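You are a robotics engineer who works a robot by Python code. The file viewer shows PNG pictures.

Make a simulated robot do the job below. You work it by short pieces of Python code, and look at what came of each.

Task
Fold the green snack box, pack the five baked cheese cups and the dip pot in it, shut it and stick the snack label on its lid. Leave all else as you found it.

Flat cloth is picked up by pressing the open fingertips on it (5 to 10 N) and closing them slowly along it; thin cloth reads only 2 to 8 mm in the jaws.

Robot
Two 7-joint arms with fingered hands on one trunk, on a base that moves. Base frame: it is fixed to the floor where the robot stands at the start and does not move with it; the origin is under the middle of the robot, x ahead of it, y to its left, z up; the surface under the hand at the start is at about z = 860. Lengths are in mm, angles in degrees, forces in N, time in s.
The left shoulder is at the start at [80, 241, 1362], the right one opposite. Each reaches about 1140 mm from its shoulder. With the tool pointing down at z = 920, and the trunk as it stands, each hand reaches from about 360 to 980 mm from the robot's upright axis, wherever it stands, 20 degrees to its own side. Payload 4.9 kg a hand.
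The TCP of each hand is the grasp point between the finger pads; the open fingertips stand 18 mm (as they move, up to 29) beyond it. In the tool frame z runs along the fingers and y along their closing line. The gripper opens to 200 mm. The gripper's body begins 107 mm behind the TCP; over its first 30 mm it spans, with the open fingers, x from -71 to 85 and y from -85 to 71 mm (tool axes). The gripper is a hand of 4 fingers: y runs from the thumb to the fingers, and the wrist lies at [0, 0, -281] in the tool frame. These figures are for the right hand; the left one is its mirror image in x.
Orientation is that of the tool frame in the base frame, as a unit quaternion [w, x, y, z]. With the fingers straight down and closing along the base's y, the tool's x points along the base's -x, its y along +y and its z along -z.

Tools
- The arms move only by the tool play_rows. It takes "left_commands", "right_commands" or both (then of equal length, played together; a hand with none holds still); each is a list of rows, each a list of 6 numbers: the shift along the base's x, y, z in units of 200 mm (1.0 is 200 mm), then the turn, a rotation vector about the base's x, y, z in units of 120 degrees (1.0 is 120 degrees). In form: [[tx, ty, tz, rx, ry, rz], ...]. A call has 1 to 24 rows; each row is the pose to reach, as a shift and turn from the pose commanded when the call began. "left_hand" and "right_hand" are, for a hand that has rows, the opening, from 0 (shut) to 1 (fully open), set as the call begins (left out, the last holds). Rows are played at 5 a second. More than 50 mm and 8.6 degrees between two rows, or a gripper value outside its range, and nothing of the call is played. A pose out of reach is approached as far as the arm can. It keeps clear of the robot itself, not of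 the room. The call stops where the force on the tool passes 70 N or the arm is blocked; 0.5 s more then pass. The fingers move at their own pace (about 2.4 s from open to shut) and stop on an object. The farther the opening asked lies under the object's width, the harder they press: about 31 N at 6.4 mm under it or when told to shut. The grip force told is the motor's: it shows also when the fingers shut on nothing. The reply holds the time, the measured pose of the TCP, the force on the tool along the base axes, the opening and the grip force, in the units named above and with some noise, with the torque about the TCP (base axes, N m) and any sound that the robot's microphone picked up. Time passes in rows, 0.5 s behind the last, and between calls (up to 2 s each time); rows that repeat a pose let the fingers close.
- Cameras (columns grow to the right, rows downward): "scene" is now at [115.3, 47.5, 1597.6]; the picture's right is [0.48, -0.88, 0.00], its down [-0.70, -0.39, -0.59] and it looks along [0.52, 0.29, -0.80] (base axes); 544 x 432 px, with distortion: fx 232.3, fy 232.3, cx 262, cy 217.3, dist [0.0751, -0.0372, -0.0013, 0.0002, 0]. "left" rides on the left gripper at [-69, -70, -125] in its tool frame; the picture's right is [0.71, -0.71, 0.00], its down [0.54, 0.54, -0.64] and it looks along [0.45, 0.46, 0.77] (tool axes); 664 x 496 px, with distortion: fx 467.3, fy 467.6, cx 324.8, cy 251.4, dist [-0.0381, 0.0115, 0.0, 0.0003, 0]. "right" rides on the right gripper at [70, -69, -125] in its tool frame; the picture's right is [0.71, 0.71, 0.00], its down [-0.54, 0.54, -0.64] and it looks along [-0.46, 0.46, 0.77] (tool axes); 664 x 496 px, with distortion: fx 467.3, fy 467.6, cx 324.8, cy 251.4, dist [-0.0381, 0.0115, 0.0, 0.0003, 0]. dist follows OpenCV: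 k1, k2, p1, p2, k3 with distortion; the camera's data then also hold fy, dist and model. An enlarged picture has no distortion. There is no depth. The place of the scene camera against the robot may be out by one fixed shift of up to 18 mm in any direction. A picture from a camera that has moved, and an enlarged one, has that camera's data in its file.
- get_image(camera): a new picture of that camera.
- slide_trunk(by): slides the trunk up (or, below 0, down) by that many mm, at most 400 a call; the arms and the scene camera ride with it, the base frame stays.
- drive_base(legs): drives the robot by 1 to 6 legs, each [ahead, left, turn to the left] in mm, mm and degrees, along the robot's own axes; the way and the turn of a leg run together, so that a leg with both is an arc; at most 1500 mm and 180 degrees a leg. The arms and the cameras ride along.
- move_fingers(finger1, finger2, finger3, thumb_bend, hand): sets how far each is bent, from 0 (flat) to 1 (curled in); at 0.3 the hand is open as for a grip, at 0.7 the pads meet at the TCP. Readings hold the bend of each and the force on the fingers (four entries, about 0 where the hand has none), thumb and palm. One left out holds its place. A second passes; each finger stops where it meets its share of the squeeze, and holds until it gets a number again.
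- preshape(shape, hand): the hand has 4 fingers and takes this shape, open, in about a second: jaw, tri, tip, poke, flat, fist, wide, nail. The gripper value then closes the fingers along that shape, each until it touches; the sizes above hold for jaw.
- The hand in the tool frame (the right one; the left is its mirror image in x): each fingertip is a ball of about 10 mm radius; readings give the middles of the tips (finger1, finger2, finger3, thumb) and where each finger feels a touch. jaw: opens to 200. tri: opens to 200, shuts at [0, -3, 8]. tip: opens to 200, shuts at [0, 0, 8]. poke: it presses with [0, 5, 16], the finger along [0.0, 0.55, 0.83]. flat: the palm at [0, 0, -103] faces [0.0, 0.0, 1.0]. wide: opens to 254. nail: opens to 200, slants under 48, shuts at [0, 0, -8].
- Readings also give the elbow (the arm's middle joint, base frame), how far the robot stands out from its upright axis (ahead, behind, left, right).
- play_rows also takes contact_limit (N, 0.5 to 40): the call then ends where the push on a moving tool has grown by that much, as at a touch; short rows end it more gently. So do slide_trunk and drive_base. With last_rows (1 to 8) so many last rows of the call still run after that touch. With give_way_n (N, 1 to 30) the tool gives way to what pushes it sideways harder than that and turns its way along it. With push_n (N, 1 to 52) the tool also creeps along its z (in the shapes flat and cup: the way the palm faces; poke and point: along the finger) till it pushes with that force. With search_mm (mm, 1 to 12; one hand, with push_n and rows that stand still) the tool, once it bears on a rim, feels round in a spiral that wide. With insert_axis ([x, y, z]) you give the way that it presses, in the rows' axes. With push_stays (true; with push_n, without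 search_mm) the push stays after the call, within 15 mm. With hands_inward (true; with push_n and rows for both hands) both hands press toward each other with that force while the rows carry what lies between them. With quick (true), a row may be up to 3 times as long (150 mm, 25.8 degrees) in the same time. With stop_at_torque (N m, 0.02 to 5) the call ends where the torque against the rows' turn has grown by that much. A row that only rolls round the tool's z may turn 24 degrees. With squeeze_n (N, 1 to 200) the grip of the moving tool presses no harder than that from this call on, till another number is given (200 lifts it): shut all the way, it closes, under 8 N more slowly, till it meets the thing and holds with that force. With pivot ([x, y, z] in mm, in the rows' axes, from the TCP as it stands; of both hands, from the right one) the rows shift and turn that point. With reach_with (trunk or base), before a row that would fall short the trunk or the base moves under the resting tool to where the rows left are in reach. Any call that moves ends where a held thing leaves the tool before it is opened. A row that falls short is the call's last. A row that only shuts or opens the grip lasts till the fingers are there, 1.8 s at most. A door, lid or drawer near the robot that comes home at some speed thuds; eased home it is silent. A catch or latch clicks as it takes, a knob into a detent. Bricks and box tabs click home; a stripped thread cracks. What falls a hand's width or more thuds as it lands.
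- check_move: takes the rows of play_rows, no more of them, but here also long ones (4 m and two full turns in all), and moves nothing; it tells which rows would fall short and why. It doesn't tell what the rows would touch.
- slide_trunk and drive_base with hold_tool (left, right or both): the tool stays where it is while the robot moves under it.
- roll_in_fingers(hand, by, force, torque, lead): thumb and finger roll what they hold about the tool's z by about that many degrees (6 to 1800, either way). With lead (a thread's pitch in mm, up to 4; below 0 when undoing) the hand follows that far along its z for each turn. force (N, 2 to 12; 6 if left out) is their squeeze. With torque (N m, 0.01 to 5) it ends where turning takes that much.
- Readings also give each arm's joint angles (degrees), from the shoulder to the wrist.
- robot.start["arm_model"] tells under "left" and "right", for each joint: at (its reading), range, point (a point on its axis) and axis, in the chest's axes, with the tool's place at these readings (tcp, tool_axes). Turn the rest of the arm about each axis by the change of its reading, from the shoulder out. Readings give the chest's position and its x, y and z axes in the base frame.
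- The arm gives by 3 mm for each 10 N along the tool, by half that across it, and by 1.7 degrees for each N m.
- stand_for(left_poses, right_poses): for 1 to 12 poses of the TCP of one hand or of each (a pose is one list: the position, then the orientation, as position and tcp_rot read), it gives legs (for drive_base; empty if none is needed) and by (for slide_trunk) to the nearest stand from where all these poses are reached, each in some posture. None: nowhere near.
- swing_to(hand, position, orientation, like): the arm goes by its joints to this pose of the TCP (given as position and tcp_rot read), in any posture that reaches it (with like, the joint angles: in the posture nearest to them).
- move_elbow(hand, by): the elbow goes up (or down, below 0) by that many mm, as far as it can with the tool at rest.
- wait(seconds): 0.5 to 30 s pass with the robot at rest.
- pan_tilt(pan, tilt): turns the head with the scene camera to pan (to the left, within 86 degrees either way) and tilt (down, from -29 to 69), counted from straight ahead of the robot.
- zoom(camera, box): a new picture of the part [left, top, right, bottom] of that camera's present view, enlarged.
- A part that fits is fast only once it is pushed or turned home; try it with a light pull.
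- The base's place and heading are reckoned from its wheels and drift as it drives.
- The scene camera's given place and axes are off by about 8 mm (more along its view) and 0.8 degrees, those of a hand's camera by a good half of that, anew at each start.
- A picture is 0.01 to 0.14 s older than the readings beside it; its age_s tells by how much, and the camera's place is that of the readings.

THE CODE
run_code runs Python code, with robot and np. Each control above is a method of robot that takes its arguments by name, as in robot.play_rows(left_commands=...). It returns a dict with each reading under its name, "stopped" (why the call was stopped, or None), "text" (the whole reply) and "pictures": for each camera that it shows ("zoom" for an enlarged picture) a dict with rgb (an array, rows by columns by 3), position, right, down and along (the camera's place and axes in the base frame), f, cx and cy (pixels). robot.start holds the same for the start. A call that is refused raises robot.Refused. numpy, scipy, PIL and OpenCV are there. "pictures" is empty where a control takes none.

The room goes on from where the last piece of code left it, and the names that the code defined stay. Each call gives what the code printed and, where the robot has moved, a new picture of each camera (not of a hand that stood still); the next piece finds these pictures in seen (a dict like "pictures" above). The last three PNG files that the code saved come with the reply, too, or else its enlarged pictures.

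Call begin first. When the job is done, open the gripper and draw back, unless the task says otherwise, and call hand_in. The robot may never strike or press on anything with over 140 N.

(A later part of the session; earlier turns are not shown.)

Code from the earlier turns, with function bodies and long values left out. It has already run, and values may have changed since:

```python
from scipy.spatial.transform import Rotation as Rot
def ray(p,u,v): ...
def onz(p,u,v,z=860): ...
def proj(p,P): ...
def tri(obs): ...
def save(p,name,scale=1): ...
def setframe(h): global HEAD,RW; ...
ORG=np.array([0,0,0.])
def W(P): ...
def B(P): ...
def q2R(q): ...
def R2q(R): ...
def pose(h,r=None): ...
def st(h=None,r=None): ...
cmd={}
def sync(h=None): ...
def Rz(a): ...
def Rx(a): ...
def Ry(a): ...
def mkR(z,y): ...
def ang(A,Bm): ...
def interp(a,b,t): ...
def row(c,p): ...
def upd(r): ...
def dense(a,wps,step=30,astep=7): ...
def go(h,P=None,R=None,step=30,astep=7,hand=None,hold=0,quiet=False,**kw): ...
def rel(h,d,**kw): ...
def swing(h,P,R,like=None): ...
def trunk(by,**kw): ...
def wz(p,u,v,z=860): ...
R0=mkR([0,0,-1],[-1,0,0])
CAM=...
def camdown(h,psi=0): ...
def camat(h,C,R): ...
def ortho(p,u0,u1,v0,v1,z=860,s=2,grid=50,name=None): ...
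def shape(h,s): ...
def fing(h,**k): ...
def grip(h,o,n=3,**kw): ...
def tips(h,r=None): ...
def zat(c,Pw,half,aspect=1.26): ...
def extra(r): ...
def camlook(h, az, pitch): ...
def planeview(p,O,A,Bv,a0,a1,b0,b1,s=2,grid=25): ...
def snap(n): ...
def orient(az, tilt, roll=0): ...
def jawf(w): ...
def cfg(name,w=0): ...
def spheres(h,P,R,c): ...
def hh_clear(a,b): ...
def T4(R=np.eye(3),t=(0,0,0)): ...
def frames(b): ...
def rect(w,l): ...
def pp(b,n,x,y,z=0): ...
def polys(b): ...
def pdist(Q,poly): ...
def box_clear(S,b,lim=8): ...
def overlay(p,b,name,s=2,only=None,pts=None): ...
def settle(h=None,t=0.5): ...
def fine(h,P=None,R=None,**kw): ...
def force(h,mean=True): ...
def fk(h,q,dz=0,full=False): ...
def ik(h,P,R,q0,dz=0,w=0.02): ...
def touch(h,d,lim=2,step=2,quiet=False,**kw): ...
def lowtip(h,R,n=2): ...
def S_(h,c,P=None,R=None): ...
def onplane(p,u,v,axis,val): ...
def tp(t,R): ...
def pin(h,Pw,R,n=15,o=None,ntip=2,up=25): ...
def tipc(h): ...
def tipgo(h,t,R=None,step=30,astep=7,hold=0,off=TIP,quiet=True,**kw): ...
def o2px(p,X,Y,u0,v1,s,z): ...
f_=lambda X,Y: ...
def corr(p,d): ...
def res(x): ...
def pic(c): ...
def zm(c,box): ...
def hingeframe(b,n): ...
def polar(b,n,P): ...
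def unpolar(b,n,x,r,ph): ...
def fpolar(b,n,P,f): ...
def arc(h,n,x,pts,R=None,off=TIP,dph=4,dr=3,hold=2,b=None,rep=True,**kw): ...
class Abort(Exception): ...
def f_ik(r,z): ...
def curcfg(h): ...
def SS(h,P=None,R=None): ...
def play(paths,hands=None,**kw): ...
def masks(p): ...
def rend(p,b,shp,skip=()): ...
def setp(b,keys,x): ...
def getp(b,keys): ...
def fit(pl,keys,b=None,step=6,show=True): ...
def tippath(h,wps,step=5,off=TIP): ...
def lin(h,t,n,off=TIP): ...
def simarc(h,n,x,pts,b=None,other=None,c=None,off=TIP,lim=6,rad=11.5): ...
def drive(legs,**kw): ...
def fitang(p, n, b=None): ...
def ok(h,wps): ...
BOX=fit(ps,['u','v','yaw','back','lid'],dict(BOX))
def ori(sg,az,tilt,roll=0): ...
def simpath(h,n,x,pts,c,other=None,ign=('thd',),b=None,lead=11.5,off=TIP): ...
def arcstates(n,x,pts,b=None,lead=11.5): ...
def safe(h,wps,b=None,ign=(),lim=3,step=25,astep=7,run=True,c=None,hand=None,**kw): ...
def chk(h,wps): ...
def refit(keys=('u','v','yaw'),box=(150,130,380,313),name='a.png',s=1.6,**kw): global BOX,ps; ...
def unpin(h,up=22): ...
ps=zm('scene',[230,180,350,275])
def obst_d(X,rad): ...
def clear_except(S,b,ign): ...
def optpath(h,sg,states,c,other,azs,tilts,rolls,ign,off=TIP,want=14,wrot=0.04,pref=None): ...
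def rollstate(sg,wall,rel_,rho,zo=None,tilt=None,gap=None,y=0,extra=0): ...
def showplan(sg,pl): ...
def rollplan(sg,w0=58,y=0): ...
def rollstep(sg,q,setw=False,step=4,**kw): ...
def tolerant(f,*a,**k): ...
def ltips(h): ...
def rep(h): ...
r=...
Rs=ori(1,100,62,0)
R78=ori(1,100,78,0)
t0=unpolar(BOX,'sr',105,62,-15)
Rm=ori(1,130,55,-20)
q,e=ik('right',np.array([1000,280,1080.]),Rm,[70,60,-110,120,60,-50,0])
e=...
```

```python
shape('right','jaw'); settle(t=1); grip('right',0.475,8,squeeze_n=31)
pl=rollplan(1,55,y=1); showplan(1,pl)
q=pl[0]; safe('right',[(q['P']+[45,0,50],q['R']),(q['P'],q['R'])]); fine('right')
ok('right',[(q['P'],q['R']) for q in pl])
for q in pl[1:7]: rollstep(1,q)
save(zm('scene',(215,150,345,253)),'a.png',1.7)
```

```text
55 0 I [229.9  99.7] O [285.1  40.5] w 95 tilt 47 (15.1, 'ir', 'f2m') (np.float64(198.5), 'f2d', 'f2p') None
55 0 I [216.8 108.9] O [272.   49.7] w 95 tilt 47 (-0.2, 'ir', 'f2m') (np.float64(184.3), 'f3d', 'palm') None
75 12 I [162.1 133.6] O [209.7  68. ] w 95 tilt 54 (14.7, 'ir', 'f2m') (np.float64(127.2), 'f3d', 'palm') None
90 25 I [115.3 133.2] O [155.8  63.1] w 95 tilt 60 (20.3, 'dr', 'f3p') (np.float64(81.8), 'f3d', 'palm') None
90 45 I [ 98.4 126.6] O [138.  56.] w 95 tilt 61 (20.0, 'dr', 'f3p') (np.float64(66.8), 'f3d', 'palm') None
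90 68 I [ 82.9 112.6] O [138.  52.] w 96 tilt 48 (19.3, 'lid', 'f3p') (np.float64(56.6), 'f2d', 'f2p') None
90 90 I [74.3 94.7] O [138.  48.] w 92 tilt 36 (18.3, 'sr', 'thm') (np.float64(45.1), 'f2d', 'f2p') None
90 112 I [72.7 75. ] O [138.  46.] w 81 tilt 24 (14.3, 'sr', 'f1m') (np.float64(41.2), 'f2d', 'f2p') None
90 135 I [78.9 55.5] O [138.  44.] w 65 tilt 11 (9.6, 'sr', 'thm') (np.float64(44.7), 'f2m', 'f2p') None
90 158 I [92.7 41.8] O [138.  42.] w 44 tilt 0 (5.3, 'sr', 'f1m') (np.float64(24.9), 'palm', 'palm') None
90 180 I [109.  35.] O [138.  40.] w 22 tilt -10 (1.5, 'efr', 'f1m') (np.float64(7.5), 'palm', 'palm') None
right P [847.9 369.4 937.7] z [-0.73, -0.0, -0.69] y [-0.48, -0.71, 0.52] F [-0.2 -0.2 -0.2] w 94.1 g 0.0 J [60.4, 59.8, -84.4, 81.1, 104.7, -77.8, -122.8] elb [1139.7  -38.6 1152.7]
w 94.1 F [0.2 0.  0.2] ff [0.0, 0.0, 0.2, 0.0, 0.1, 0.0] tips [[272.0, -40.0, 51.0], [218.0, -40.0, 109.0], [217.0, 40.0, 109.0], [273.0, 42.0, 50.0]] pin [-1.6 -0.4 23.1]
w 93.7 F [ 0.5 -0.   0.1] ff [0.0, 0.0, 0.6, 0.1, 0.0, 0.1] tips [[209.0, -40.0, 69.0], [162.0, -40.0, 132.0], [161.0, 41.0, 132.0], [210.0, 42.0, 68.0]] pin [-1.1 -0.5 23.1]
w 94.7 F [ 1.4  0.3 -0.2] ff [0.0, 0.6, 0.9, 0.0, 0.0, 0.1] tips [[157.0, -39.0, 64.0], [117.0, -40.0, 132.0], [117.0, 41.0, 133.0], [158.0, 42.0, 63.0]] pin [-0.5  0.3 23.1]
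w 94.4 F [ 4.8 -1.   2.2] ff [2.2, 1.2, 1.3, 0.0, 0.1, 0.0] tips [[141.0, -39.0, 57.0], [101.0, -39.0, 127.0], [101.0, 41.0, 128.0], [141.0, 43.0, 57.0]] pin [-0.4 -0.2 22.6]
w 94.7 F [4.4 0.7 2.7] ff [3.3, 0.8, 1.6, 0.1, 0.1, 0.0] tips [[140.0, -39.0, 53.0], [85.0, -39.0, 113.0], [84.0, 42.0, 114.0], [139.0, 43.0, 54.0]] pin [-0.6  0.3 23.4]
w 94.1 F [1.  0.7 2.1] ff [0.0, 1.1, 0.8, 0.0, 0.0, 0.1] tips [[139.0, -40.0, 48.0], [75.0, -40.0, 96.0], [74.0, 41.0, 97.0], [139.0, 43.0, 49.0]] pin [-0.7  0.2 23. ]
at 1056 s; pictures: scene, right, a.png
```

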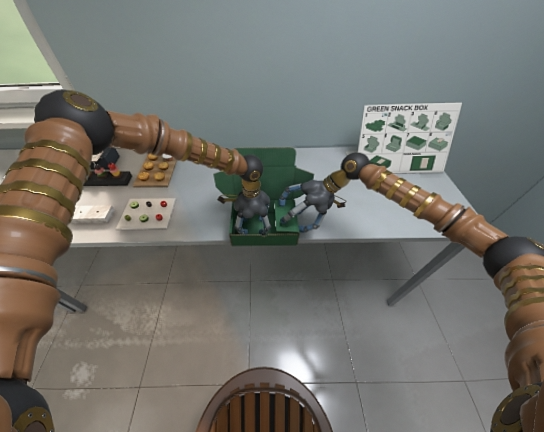

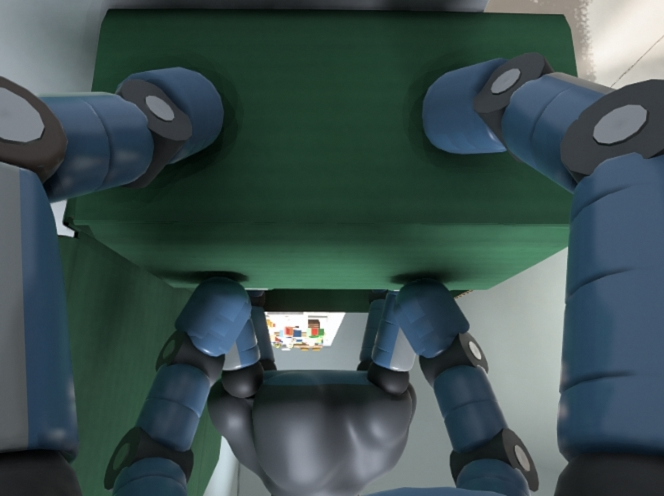

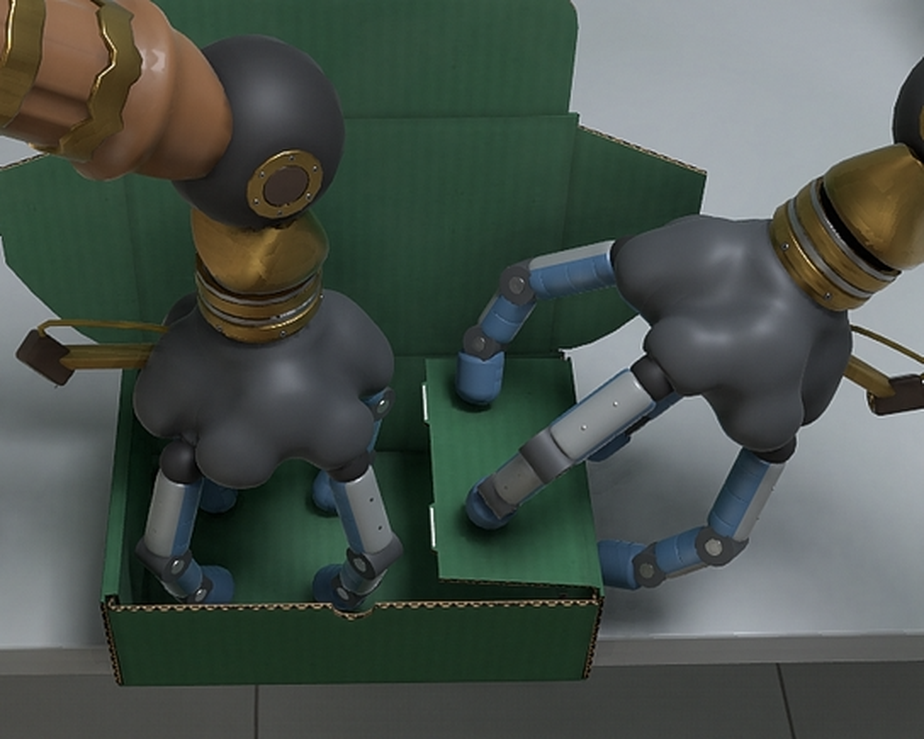

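```python
for rel_,rho,zo in ((105,48,47),(120,48,46),(135,48,44)):
    tolerant(rollstep,1,rollstate(1,90,rel_,rho,zo,y=1),setw=True)
R=ori(1,180,0,-45)
tolerant(tipgo,'right',pp(BOX,'base',113,1,43),R,step=3,astep=2,hold=2); rep('right')
tolerant(tipgo,'right',pp(BOX,'base',120,1,39),R,step=2,astep=2,hold=2); rep('right')
tolerant(grip,'right',0.0,9,squeeze_n=31); rep('right')
save(zm('left',(140,320,540,496)),'b.png',1.6)
```

```text
w 79.1 F [4.1 0.  2.3] ff [1.4, 1.3, 0.4, 0.0, 1.6, 0.0] tips [[138.0, -31.0, 51.0], [77.0, -32.0, 84.0], [76.0, 34.0, 83.0], [137.0, 36.0, 51.0]] pin [-1.2 -0.8 23.3]
w 75.7 F [ 2.2 -0.1  3. ] ff [0.7, 1.0, 0.4, 0.0, 0.9, 0.1] tips [[137.0, -31.0, 49.0], [76.0, -30.0, 70.0], [76.0, 34.0, 71.0], [137.0, 35.0, 49.0]] pin [-1.7 -1.1 23.1]
w 67.8 F [1.5 0.4 3. ] ff [1.5, 1.8, 0.8, 0.0, 1.5, 0.0] tips [[137.0, -26.0, 47.0], [81.0, -27.0, 58.0], [81.0, 29.0, 57.0], [137.0, 30.0, 46.0]] pin [-0.4 -0.2 23.4]
  >> stopped in row 7 (right hand): the held thing left the tool; the commanded pose is now the measured one
left P [542.4 373.6 881.9] z [0.0, -0.0, -1.0] y [0.7, -0.71, 0.0] F [-0.3 -0.  24.5] w 70.9 g 0.0 J [17.5, 96.6, -126.2, 87.7, -80.3, 54.2, 111.4] elb [ 246.3  197.2 1402.5]
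right P [694.9 370.4 916.9] z [-0.04, -0.0, -1.0] y [-0.71, -0.71, 0.03] F [-0.6 -0.5  1.6] w 64.7 g 0.1 J [33.3, 77.6, -99.3, 92.4, 77.9, -79.8, -75.8] elb [1029.5  122.  1268.9]
STOPPED stopped in row 7 (right hand): the held thing left the tool; the commanded pose is now the measured one
w 66.5 g 0.0 bend [0.57, 0.57, 0.57, 0.57] F [-1.8  0.1  1. ] ff [0.0, 1.4, 0.8, 0.1, 0.0, 0.1] [[144.0, -30.0, 43.0], [84.0, -29.0, 42.0], [84.0, 31.0, 43.0], [144.0, 31.0, 42.0]]
w 66.5 g 0.0 bend [0.57, 0.57, 0.57, 0.57] F [-1.3  0.1  1.2] ff [0.1, 0.6, 1.2, 0.0, 0.0, 0.1] [[149.0, -30.0, 39.0], [89.0, -29.0, 38.0], [89.0, 30.0, 39.0], [148.0, 30.0, 38.0]]
w 30.8 g 30.6 bend [0.72, 0.7, 0.69, 0.66] F [ 3.  -0.2  0.8] ff [26.1, 13.8, 14.4, 0.0, 27.3, 0.0] [[132.0, -5.0, 41.0], [109.0, -13.0, 44.0], [109.0, 14.0, 43.0], [132.0, 9.0, 40.0]]
at 1070 s; pictures: scene, right, b.png
```

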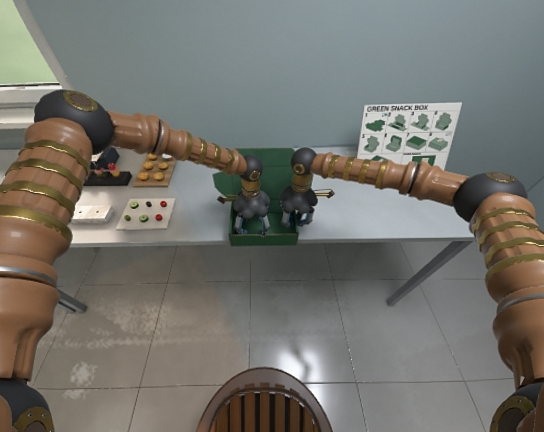

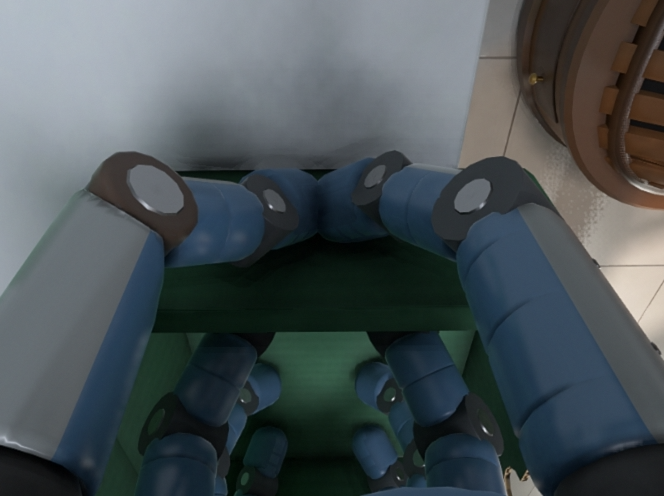

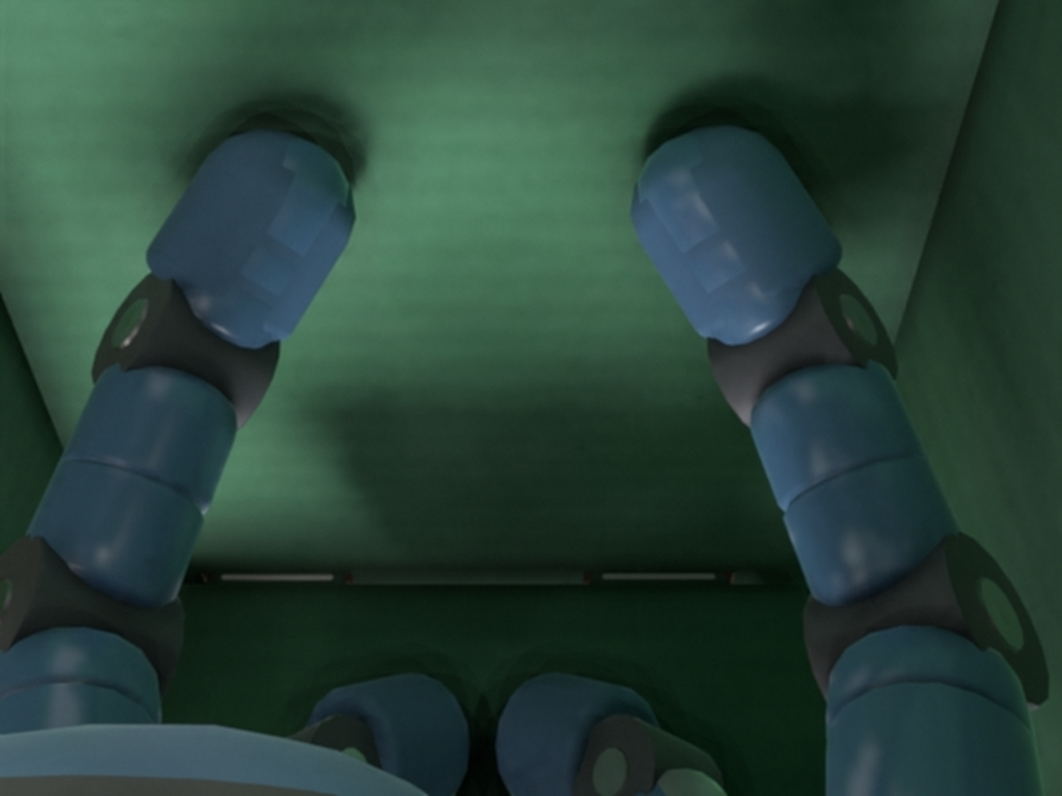

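```python
tolerant(grip,'right',0.3,8); rep('right')
save(zm('left',(140,320,540,496)),'b.png',1.6)
```

```text
>> heard: click, click, click, click
w 62.2 g 0.1 bend [0.58, 0.58, 0.58, 0.57] F [ 0.4  0.2 -0.1] ff [0.0, 0.0, 0.0, 0.1, 0.0, 0.0] [[153.0, -29.0, 36.0], [96.0, -29.0, 35.0], [97.0, 28.0, 35.0], [152.0, 28.0, 35.0]]
at 1075 s; pictures: scene, right, b.png
```

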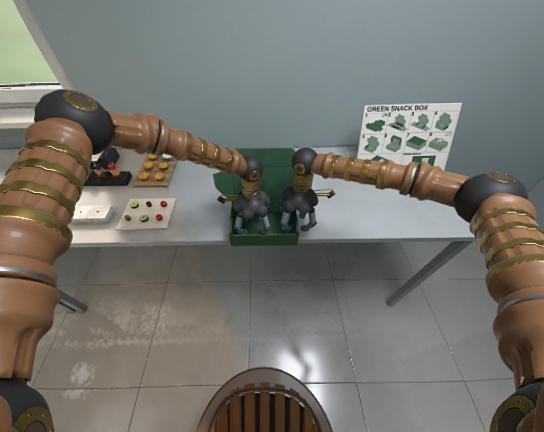

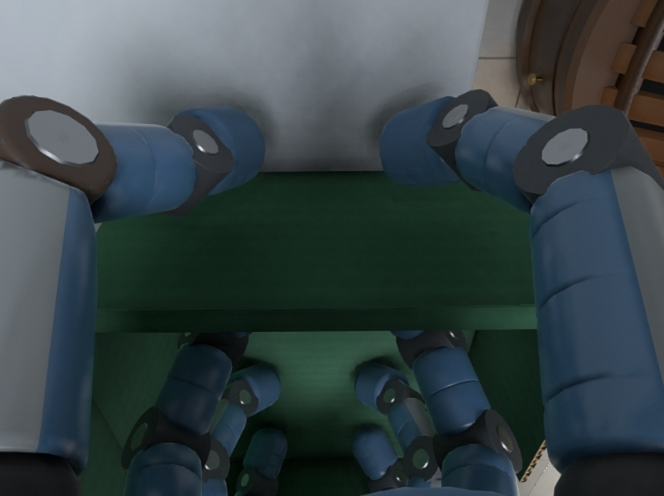

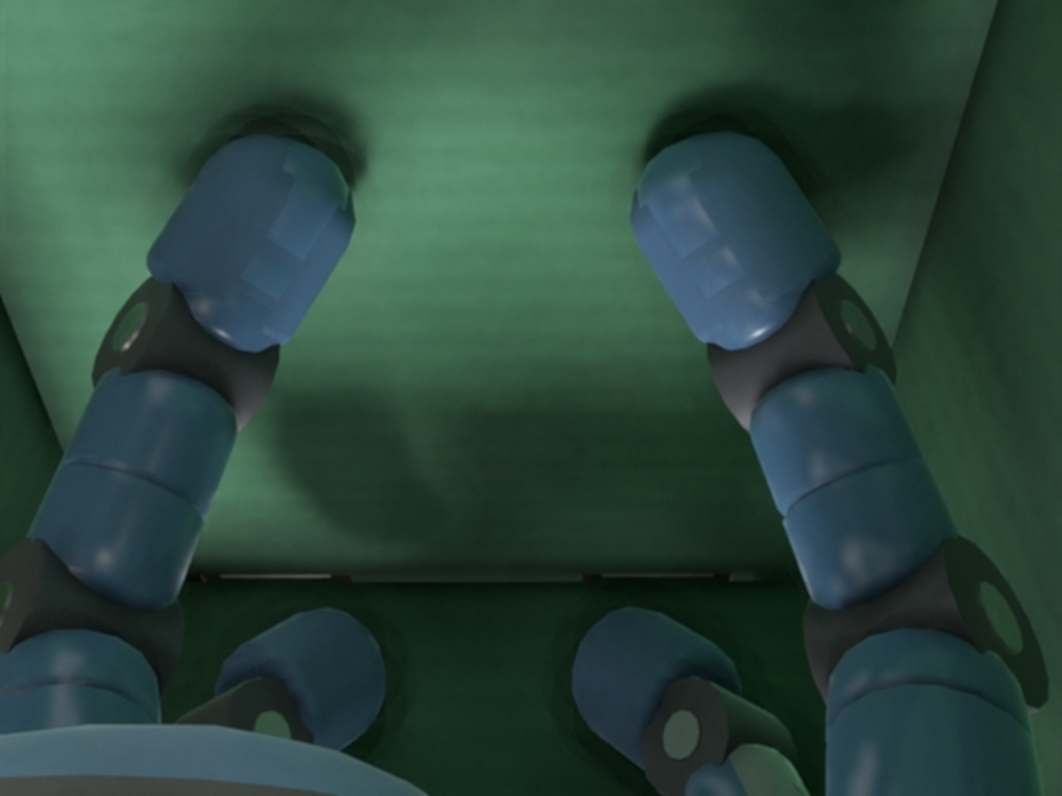

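```python
BOX.update(sr=90,ar=90,ir=90,efr=90,ebr=90)
unpin('left'); safe('left',[(cmd['left'][0]+[0,-3,90],None)])
refit(('u','v','yaw','back'),box=(180,150,350,285),s=1.8)
grip('left',0.3,3)
Rl=ori(-1,180,0,-45);Rr=ori(1,180,0,-45)
safe('left',[(tp(pp(BOX,'base',-123.5,0,115),Rl),Rl),(tp(pp(BOX,'base',-123.5,0,52),Rl),Rl)]); fine('left',quiet=True)
sync('right'); tipgo('right',pp(BOX,'base',123.5,0,52),Rr,step=5); fine('right',quiet=True)
tolerant(play,{'left':[cmd['left']]*8,'right':[cmd['right']]*8},{'left':0,'right':0},squeeze_n=10); rep('left');rep('right')
d=np.array([-14,92,0.])
def both(dl,dr=None,step=6,hold=1,**kw):
    dr=dl if dr is None else dr;n=int(max(1,np.ceil(max(np.linalg.norm(dl),np.linalg.norm(dr))/step)))
    return play({h:[(cmd[h][0]+np.array(dd,float)*min(1,(i+1)/n),cmd[h][1]) for i in range(n+hold)] for h,dd in (('left',dl),('right',dr))},**kw)
both([0,0,6],step=3); both(d,step=8); both([0,0,-6],step=2); print(force('left'),force('right'))
tolerant(play,{'left':[cmd['left']]*5,'right':[cmd['right']]*5},{'left':0.3,'right':0.3})
both([0,0,70],step=12); both([-90,-70,60],[120,-70,60],step=25)
refit(('u','v','yaw','back'),box=(180,130,350,265),s=1.8,c=BOX['c']+d[:2])
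```

```text
unpinned [541.3 370.9 894.7] [ 0.1 -0.1  0.1]
fit {'u': 582.5, 'v': 366.8, 'yaw': 0.0, 'back': 84.4}
w 14.9 g 10.5 bend [0.69, 0.67, 0.67, 0.67] F [0.4 0.1 0. ] ff [7.3, 8.3, 9.4, 0.0, 8.7, 0.0] [[-134.0, -9.0, 53.0], [-110.0, -11.0, 52.0], [-109.0, 13.0, 51.0], [-134.0, 11.0, 51.0]]
w 18.2 g 9.8 bend [0.69, 0.67, 0.67, 0.66] F [-0.4 -0.   0.1] ff [8.8, 8.6, 7.4, 0.0, 5.9, 0.0] [[137.0, -8.0, 54.0], [112.0, -10.0, 54.0], [111.0, 13.0, 56.0], [136.0, 11.0, 55.0]]
[ 2.8 -0.2 -0.8] [-2.9  0.2 -1.3]
fit {'u': 567.0, 'v': 459.1, 'yaw': 0.3, 'back': 84.8}
at 1100 s; pictures: scene, right, left, a.png
```

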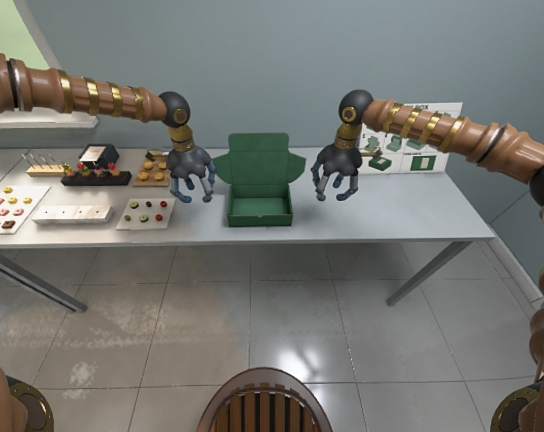

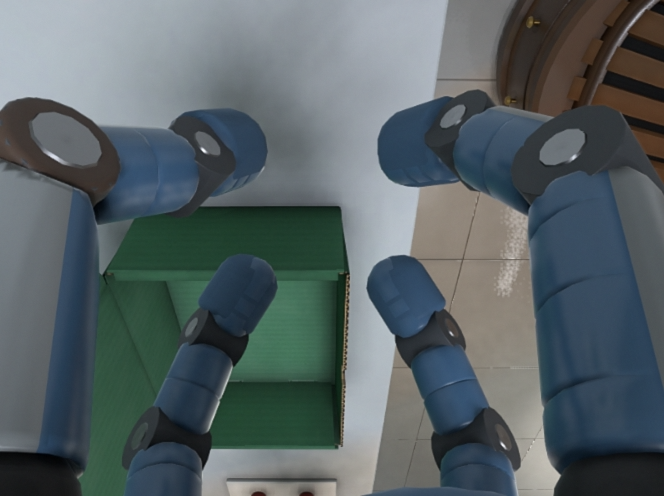

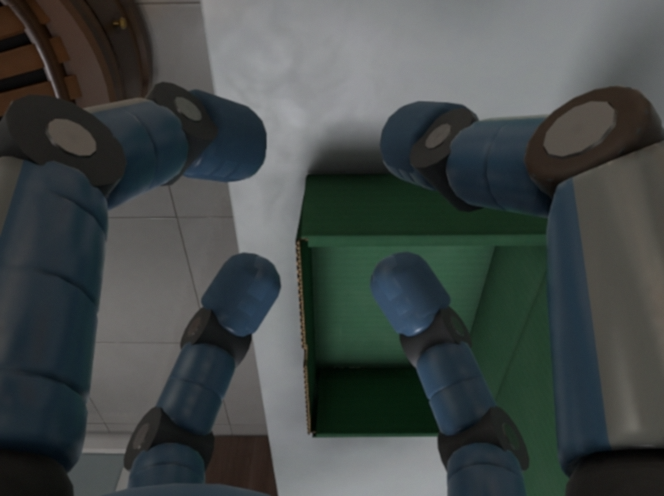

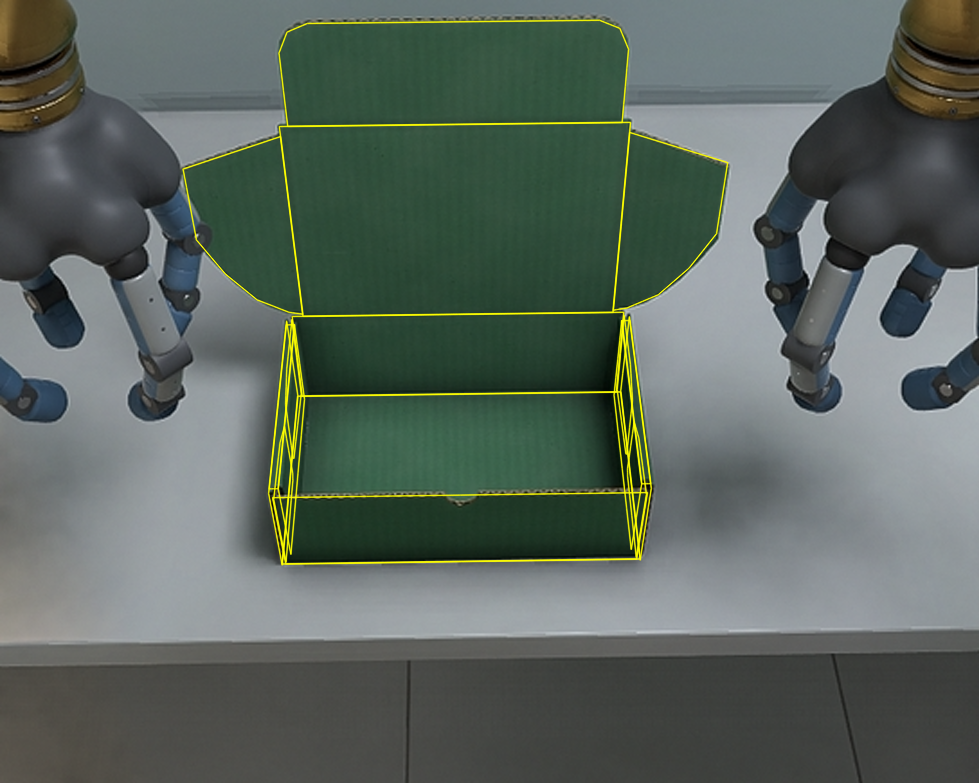

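```python
safe('right',[([1150,150,1120],ori(1,150,20,-20))])
safe('left',[([330,330,1120],ori(-1,120,15,-20))]); st()
drive([[265,255,0]]); st()
r=robot.pan_tilt(pan=8,tilt=50); upd(r)
ps=zm('scene',[120,130,420,368]); BOX=fit(ps,['u','v','yaw','back']); overlay(ps,BOX,'a.png',s=1.8)
```

```text
Traceback (most recent call last):
  File "code107", line 3, in <module>
    safe('left',[([330,330,1120],ori(-1,120,15,-20))]); st()
    ~~~~^^^^^^^^^^^^^^^^^^^^^^^^^^^^^^^^^^^^^^^^^^^^^^
  File "code72", line 11, in safe
    ok(h,ww)
    ~~^^^^^^
  File "code58", line 6, in ok
    if not t.startswith('every'): raise Abort(t)
                                  ^^^^^^^^^^^^^^
Abort: left hand would fall short: row 5 (row 5: joint 6, 7 at its end (1 is at the shoulder); short by 7.0 mm and 6.0 degrees; another posture of the arm reaches the last pose; with reach_with the robot looks for a place from which the rows are in reach) (of 5 rows)
at 1104 s; pictures: scene, right
```

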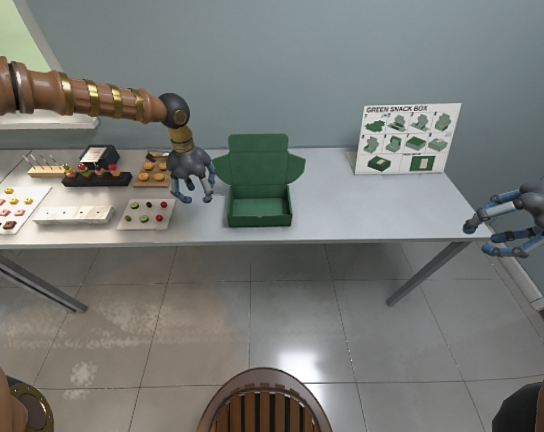

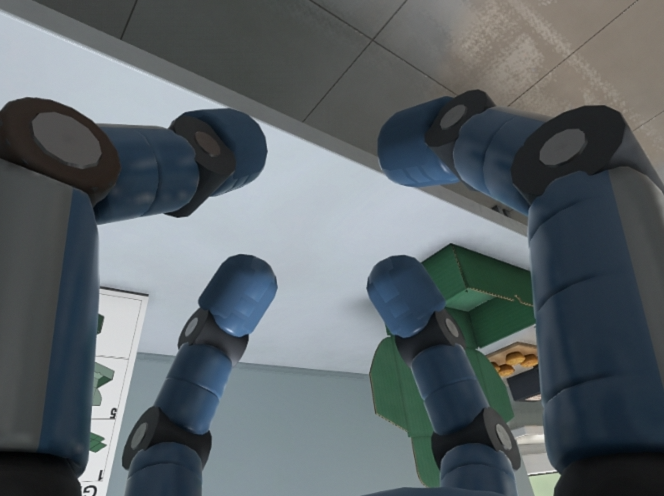

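```python
safe('left',[([200,220,1130],None)]); st('left')
Rm=ori(-1,120,15,-20); q,e=ik('left',np.array([230,230,1130.]),Rm,[70,80,-100,125,80,-65,0]); print(q,e)
swing('left',[230,230,1130],Rm,like=q)
drive([[265,255,0]]); st()
r=robot.pan_tilt(pan=8,tilt=50); upd(r)
ps=zm('scene',[120,130,420,368]); BOX=fit(ps,['u','v','yaw','back']); overlay(ps,BOX,'a.png',s=1.8)
```

```text
left P [ 200.   218.1 1132.4] z [0.0, 0.01, -1.0] y [0.71, -0.7, -0.0] F [0.2 0.2 0. ] w 59.2 g 0.1 J [76.8, 107.9, -95.2, 124.0, -77.9, 75.3, 91.9] elb [ -67.5  -92.4 1507. ]
[ 82.2  93.6 -87.9 130.6  88.9 -75.2   1.1] 0.0018824718298253715
left P [ 230.2  230.2 1130. ] z [0.13, 0.22, -0.97] y [0.75, 0.62, 0.24] F [ 0.2 -0.8 -0.7] w 59.3 g 0.1 J [82.2, 90.6, -86.9, 131.4, 87.0, -77.9, 1.7] elb [-100.1 -130.3 1387.2]
base [336.  -59.7   0. ] 42.1
left P [  -6.1  502.9 1129. ] z [0.13, 0.22, -0.97] y [0.75, 0.61, 0.24] F [0.6 0.3 0.2] w 59.3 g 0.1 J [82.2, 90.7, -86.8, 131.4, 87.1, -78.0, 1.7] elb [-339.5  148.2 1387.8]
right P [ 913.3  416.2 1122.1] z [-0.29, 0.17, -0.94] y [-0.94, 0.15, 0.32] F [ 0.3 -0.1 -0.3] w 60.3 g 0.1 J [100.4, 81.4, -82.5, 112.4, 100.1, -87.2, -69.8] elb [1014.8  -48.6 1318.8]
fit {'u': 576.8, 'v': 461.8, 'yaw': 0.1, 'back': 85.5}
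at 1117 s; pictures: scene, right, left, a.png
```

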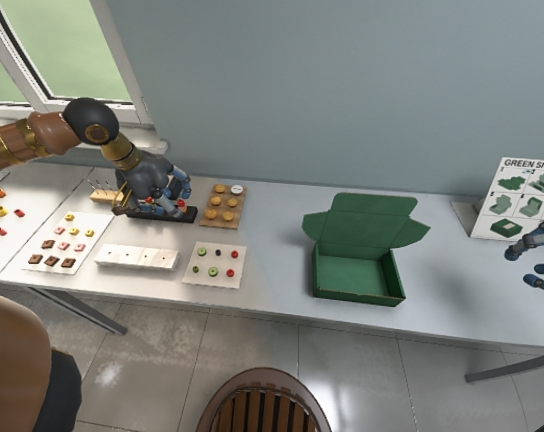

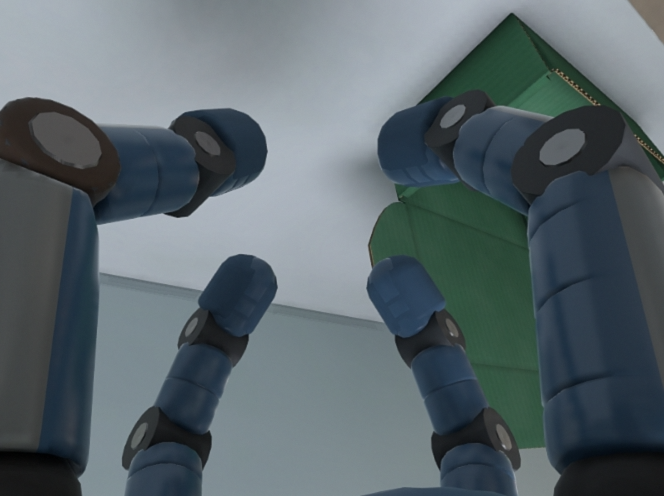

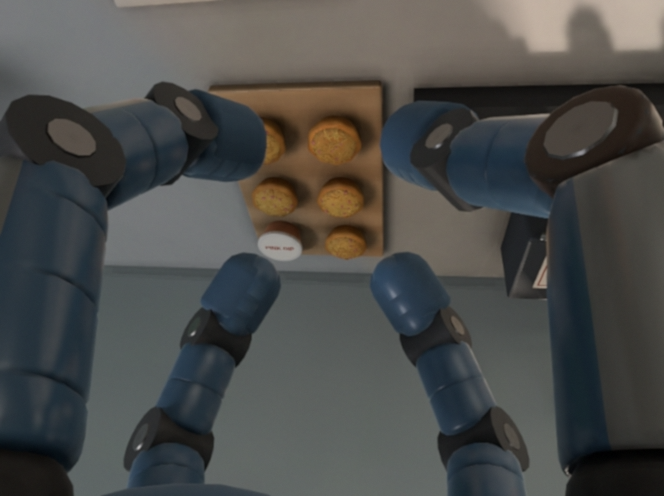

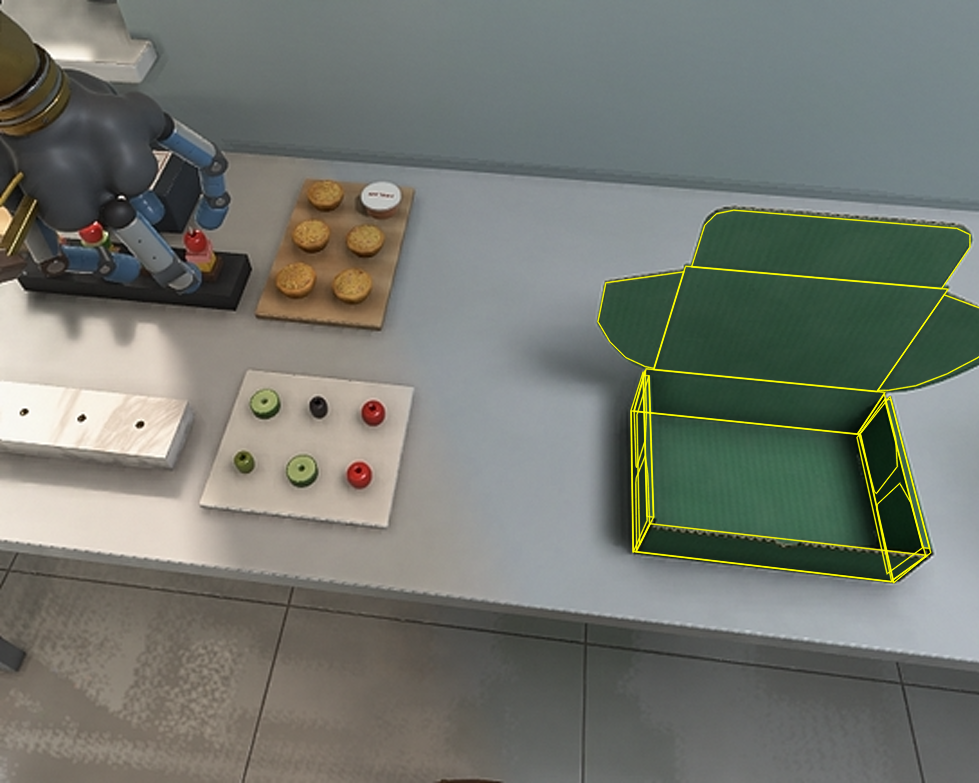

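```python
a=wz(ps,415/1.8,387/1.8,868);b_=wz(ps,387/1.8,525/1.8,868);print(a,b_)
def reanchor(d):
    global ORG
    ORG=ORG+RW@np.array([d[0],d[1],0.]);BOX['c']=BOX['c']-np.array(d[:2]);sync()
reanchor([9.5,2.0])
grip('left',1.0,9)
def camdownR(h,az):
    R=Rz(az-(135 if h=='right' else 225))@R0; d=R@CAM[h][1]; ax=np.cross(d,[0,0,-1]); a=np.arcsin(np.linalg.norm(ax)); ax/=np.linalg.norm(ax)
    return Rot.from_rotvec(ax*a).as_matrix()@R
R=camlook('left',90,105); print(R@CAM['left'][1],R[:,2])
cv=[]
for C in ([70,590,1160],[170,600,1120]):
    safe('left',[(camat('left',C,R),R)]); fine('left'); cv.append(pic('left'))
_=ortho(cv[0],-60,200,600,900,z=893,s=3,name='a.png',grid=25);_=ortho(cv[1],-60,200,600,900,z=893,s=3,name='b.png',grid=25)
```

```text
[202.5 540.  868. ] [201.1 373.4 868. ]
[ 0.   0.4 -0.9] [-0.  -0.3 -1. ]
left P [  70.   652.3 1014.3] z [-0.0, -0.26, -0.97] y [0.7, 0.69, -0.18] F [-0.4  0.2  0. ] w 199.3 g 0.0 J [43.2, 86.2, -98.0, 83.1, 97.2, -92.6, -2.7] elb [-178.4  389.1 1348.6]
left P [170.6 664.  974.9] z [-0.0, -0.26, -0.97] y [0.71, 0.68, -0.18] F [-1.1  0.5  0.1] w 199.3 g 0.0 J [32.6, 83.3, -98.8, 77.4, 96.3, -90.2, 1.6] elb [-102.9  429.9 1322.4]
at 1128 s; pictures: scene, left, a.png, b.png
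```

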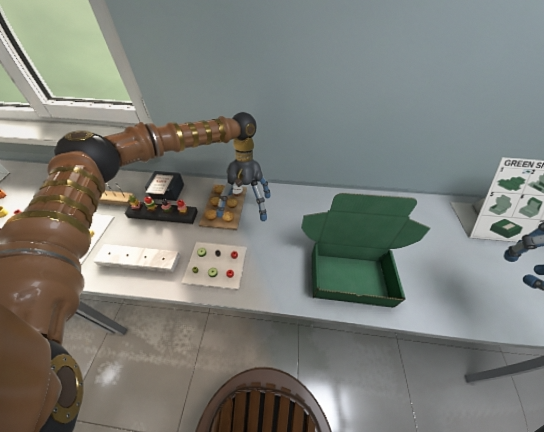

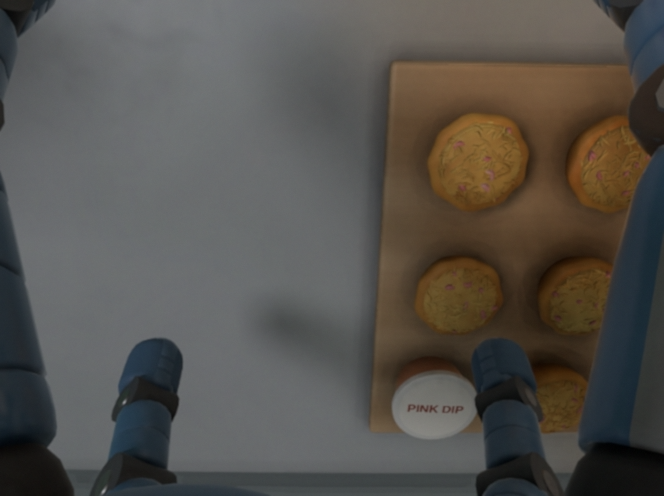

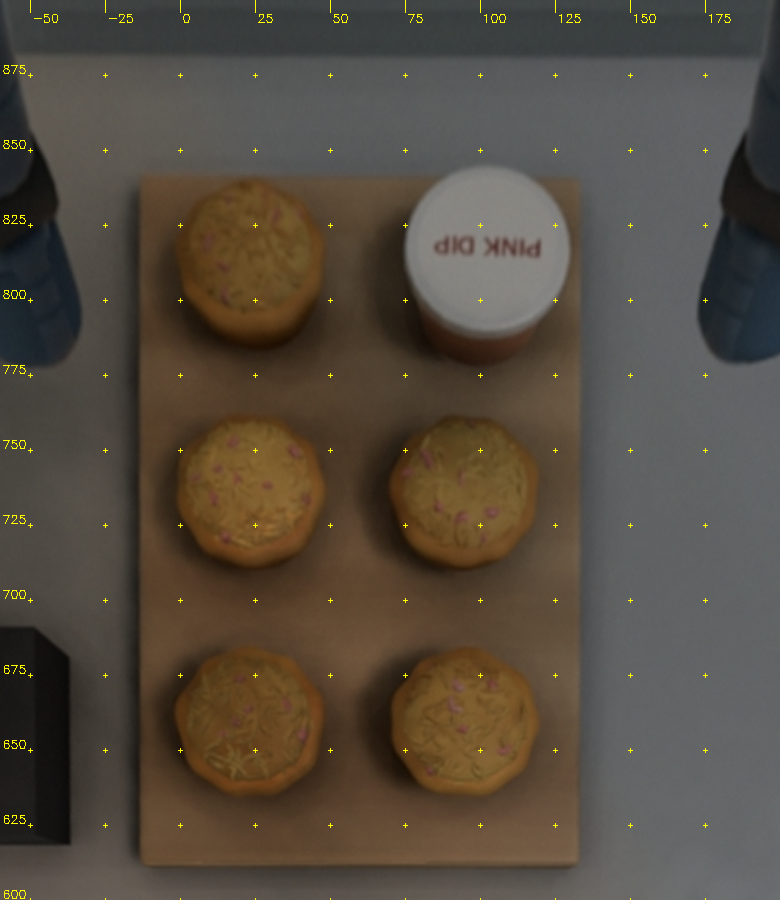

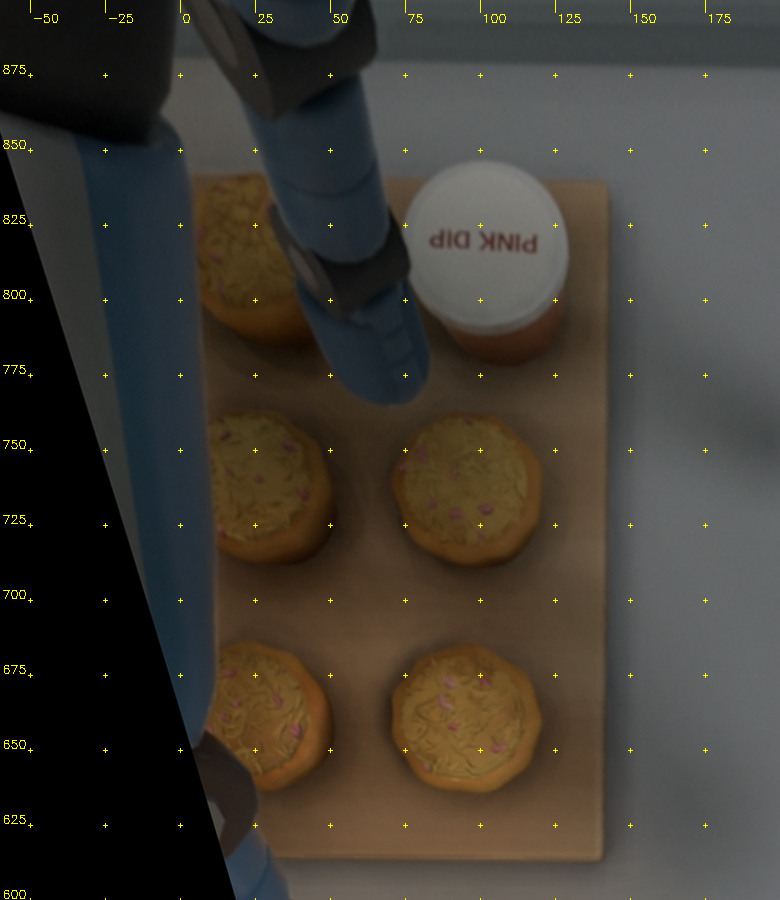

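```python
import inspect
p=pic('scene'); save(p,'a.png') if 'save' in globals() else None
q=pic('left'); save(q,'b.png')
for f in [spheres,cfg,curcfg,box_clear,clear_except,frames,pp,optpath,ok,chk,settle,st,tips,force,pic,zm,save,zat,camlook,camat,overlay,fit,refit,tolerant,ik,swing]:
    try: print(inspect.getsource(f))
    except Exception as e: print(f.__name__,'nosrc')
```

```text
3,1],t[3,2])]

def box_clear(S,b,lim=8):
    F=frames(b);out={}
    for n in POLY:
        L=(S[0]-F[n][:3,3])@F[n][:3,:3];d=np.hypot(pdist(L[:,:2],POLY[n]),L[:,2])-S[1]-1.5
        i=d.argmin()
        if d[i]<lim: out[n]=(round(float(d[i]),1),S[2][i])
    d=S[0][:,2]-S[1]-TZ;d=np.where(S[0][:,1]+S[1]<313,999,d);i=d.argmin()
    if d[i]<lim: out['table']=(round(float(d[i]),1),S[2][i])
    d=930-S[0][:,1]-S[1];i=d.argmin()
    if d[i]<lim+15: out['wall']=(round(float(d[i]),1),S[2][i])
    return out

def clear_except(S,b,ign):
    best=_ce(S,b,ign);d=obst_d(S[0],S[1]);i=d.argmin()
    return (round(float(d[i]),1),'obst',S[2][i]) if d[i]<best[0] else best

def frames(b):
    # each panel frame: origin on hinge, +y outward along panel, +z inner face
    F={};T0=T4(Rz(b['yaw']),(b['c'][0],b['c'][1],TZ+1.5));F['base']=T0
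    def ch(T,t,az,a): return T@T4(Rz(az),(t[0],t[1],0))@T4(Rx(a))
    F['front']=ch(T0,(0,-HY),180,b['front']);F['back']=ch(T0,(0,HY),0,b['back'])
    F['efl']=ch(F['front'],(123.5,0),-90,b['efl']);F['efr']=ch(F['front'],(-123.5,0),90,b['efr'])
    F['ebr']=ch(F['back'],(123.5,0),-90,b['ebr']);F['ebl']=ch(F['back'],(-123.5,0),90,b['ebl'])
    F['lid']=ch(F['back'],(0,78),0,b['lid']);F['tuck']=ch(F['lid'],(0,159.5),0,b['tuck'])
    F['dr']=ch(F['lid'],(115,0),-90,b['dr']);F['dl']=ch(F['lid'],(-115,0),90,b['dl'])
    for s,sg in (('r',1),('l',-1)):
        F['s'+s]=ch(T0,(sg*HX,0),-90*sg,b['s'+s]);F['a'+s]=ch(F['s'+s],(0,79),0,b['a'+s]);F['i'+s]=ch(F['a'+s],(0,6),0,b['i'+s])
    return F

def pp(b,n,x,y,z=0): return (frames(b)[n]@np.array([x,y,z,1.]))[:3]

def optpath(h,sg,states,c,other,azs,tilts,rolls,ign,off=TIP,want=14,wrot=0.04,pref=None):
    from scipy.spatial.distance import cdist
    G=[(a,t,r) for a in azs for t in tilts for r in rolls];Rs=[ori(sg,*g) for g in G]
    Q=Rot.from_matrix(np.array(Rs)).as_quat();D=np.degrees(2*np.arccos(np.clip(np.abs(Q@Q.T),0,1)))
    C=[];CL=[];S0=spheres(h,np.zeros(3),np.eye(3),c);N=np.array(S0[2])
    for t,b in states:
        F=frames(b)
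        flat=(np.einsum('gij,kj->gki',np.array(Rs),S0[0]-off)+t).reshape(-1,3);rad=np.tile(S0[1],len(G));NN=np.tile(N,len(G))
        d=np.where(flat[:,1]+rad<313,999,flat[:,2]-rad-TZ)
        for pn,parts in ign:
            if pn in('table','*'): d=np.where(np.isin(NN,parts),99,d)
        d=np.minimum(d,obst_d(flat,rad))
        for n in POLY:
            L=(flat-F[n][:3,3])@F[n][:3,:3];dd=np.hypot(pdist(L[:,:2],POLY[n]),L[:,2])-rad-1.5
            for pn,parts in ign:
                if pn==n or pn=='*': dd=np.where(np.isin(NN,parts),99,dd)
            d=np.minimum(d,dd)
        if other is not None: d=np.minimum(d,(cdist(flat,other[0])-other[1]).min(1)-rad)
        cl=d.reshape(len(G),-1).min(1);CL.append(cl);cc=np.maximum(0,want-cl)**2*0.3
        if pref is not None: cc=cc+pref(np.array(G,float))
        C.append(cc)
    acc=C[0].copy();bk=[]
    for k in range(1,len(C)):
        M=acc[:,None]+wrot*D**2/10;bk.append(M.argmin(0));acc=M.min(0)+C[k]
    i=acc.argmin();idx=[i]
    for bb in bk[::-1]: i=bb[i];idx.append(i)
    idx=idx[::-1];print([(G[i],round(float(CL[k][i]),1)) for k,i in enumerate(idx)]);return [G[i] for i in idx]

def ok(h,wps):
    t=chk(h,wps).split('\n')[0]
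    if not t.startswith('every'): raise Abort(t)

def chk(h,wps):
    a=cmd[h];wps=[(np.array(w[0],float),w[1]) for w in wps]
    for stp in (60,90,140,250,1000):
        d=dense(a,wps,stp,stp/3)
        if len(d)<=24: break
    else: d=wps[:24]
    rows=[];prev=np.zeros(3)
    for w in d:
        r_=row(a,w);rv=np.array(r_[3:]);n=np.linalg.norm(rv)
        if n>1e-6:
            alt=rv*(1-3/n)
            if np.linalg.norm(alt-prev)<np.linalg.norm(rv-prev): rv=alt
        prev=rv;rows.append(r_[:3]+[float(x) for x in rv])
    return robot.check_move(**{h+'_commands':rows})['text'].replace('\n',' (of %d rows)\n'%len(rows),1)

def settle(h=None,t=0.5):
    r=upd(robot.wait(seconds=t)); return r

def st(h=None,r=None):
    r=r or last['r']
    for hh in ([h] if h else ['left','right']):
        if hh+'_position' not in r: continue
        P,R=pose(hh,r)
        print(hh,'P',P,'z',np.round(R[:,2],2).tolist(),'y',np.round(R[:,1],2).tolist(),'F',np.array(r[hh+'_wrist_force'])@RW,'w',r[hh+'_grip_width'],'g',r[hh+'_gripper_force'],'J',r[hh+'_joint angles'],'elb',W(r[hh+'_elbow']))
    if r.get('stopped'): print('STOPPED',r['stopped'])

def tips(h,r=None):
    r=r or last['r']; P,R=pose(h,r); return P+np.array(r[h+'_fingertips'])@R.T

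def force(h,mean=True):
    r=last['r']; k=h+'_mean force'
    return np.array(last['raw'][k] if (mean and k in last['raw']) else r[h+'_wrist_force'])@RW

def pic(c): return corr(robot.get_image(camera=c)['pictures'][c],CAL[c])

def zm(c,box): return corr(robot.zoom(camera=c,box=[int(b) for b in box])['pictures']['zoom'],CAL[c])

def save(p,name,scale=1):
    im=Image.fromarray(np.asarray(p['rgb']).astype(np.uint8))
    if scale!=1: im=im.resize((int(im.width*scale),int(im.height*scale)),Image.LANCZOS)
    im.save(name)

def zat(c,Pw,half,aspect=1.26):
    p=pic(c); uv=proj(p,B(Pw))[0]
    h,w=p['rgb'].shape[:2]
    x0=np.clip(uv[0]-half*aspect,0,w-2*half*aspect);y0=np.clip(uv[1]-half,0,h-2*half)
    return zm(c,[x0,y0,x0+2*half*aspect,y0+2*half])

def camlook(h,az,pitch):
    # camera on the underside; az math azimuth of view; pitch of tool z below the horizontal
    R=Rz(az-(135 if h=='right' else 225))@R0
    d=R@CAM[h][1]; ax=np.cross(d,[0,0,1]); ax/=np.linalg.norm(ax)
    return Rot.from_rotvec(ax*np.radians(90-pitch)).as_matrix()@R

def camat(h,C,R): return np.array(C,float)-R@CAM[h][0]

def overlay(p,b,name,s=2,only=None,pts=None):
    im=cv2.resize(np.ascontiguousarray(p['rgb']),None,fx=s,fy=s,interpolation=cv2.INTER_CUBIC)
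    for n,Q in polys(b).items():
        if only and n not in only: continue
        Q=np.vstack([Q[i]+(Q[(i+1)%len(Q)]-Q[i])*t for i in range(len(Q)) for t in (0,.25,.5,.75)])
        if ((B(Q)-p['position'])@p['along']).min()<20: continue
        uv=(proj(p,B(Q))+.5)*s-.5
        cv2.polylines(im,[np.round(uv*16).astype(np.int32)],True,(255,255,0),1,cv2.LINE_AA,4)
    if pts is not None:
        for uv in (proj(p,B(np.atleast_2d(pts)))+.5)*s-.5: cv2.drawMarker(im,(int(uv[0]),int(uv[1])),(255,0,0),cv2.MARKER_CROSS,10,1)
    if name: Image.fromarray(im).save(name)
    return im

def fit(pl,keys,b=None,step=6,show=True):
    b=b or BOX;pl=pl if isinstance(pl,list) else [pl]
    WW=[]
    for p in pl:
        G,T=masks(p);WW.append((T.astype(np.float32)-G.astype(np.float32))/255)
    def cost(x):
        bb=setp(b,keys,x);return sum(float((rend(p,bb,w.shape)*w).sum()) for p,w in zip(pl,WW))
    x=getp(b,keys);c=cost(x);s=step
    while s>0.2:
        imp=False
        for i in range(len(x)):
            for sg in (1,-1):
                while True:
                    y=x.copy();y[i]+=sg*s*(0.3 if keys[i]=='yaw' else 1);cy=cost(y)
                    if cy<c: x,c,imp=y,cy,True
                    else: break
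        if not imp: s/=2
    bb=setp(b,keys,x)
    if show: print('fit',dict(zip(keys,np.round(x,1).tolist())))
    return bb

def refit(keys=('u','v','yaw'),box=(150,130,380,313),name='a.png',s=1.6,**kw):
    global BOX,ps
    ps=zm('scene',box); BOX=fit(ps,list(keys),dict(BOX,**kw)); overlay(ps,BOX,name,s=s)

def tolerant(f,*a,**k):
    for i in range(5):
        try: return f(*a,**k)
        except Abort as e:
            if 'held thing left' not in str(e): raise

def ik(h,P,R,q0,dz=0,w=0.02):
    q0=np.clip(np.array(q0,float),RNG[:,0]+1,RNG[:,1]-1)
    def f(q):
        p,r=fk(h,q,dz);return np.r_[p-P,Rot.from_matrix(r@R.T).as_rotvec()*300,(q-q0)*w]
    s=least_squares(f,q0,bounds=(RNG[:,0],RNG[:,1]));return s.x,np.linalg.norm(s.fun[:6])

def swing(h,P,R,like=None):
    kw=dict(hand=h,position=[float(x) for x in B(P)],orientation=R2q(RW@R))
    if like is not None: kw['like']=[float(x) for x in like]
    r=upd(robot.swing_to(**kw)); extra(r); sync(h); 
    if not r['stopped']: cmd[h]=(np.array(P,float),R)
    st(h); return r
at 1128 s; pictures: a.png, b.png
```

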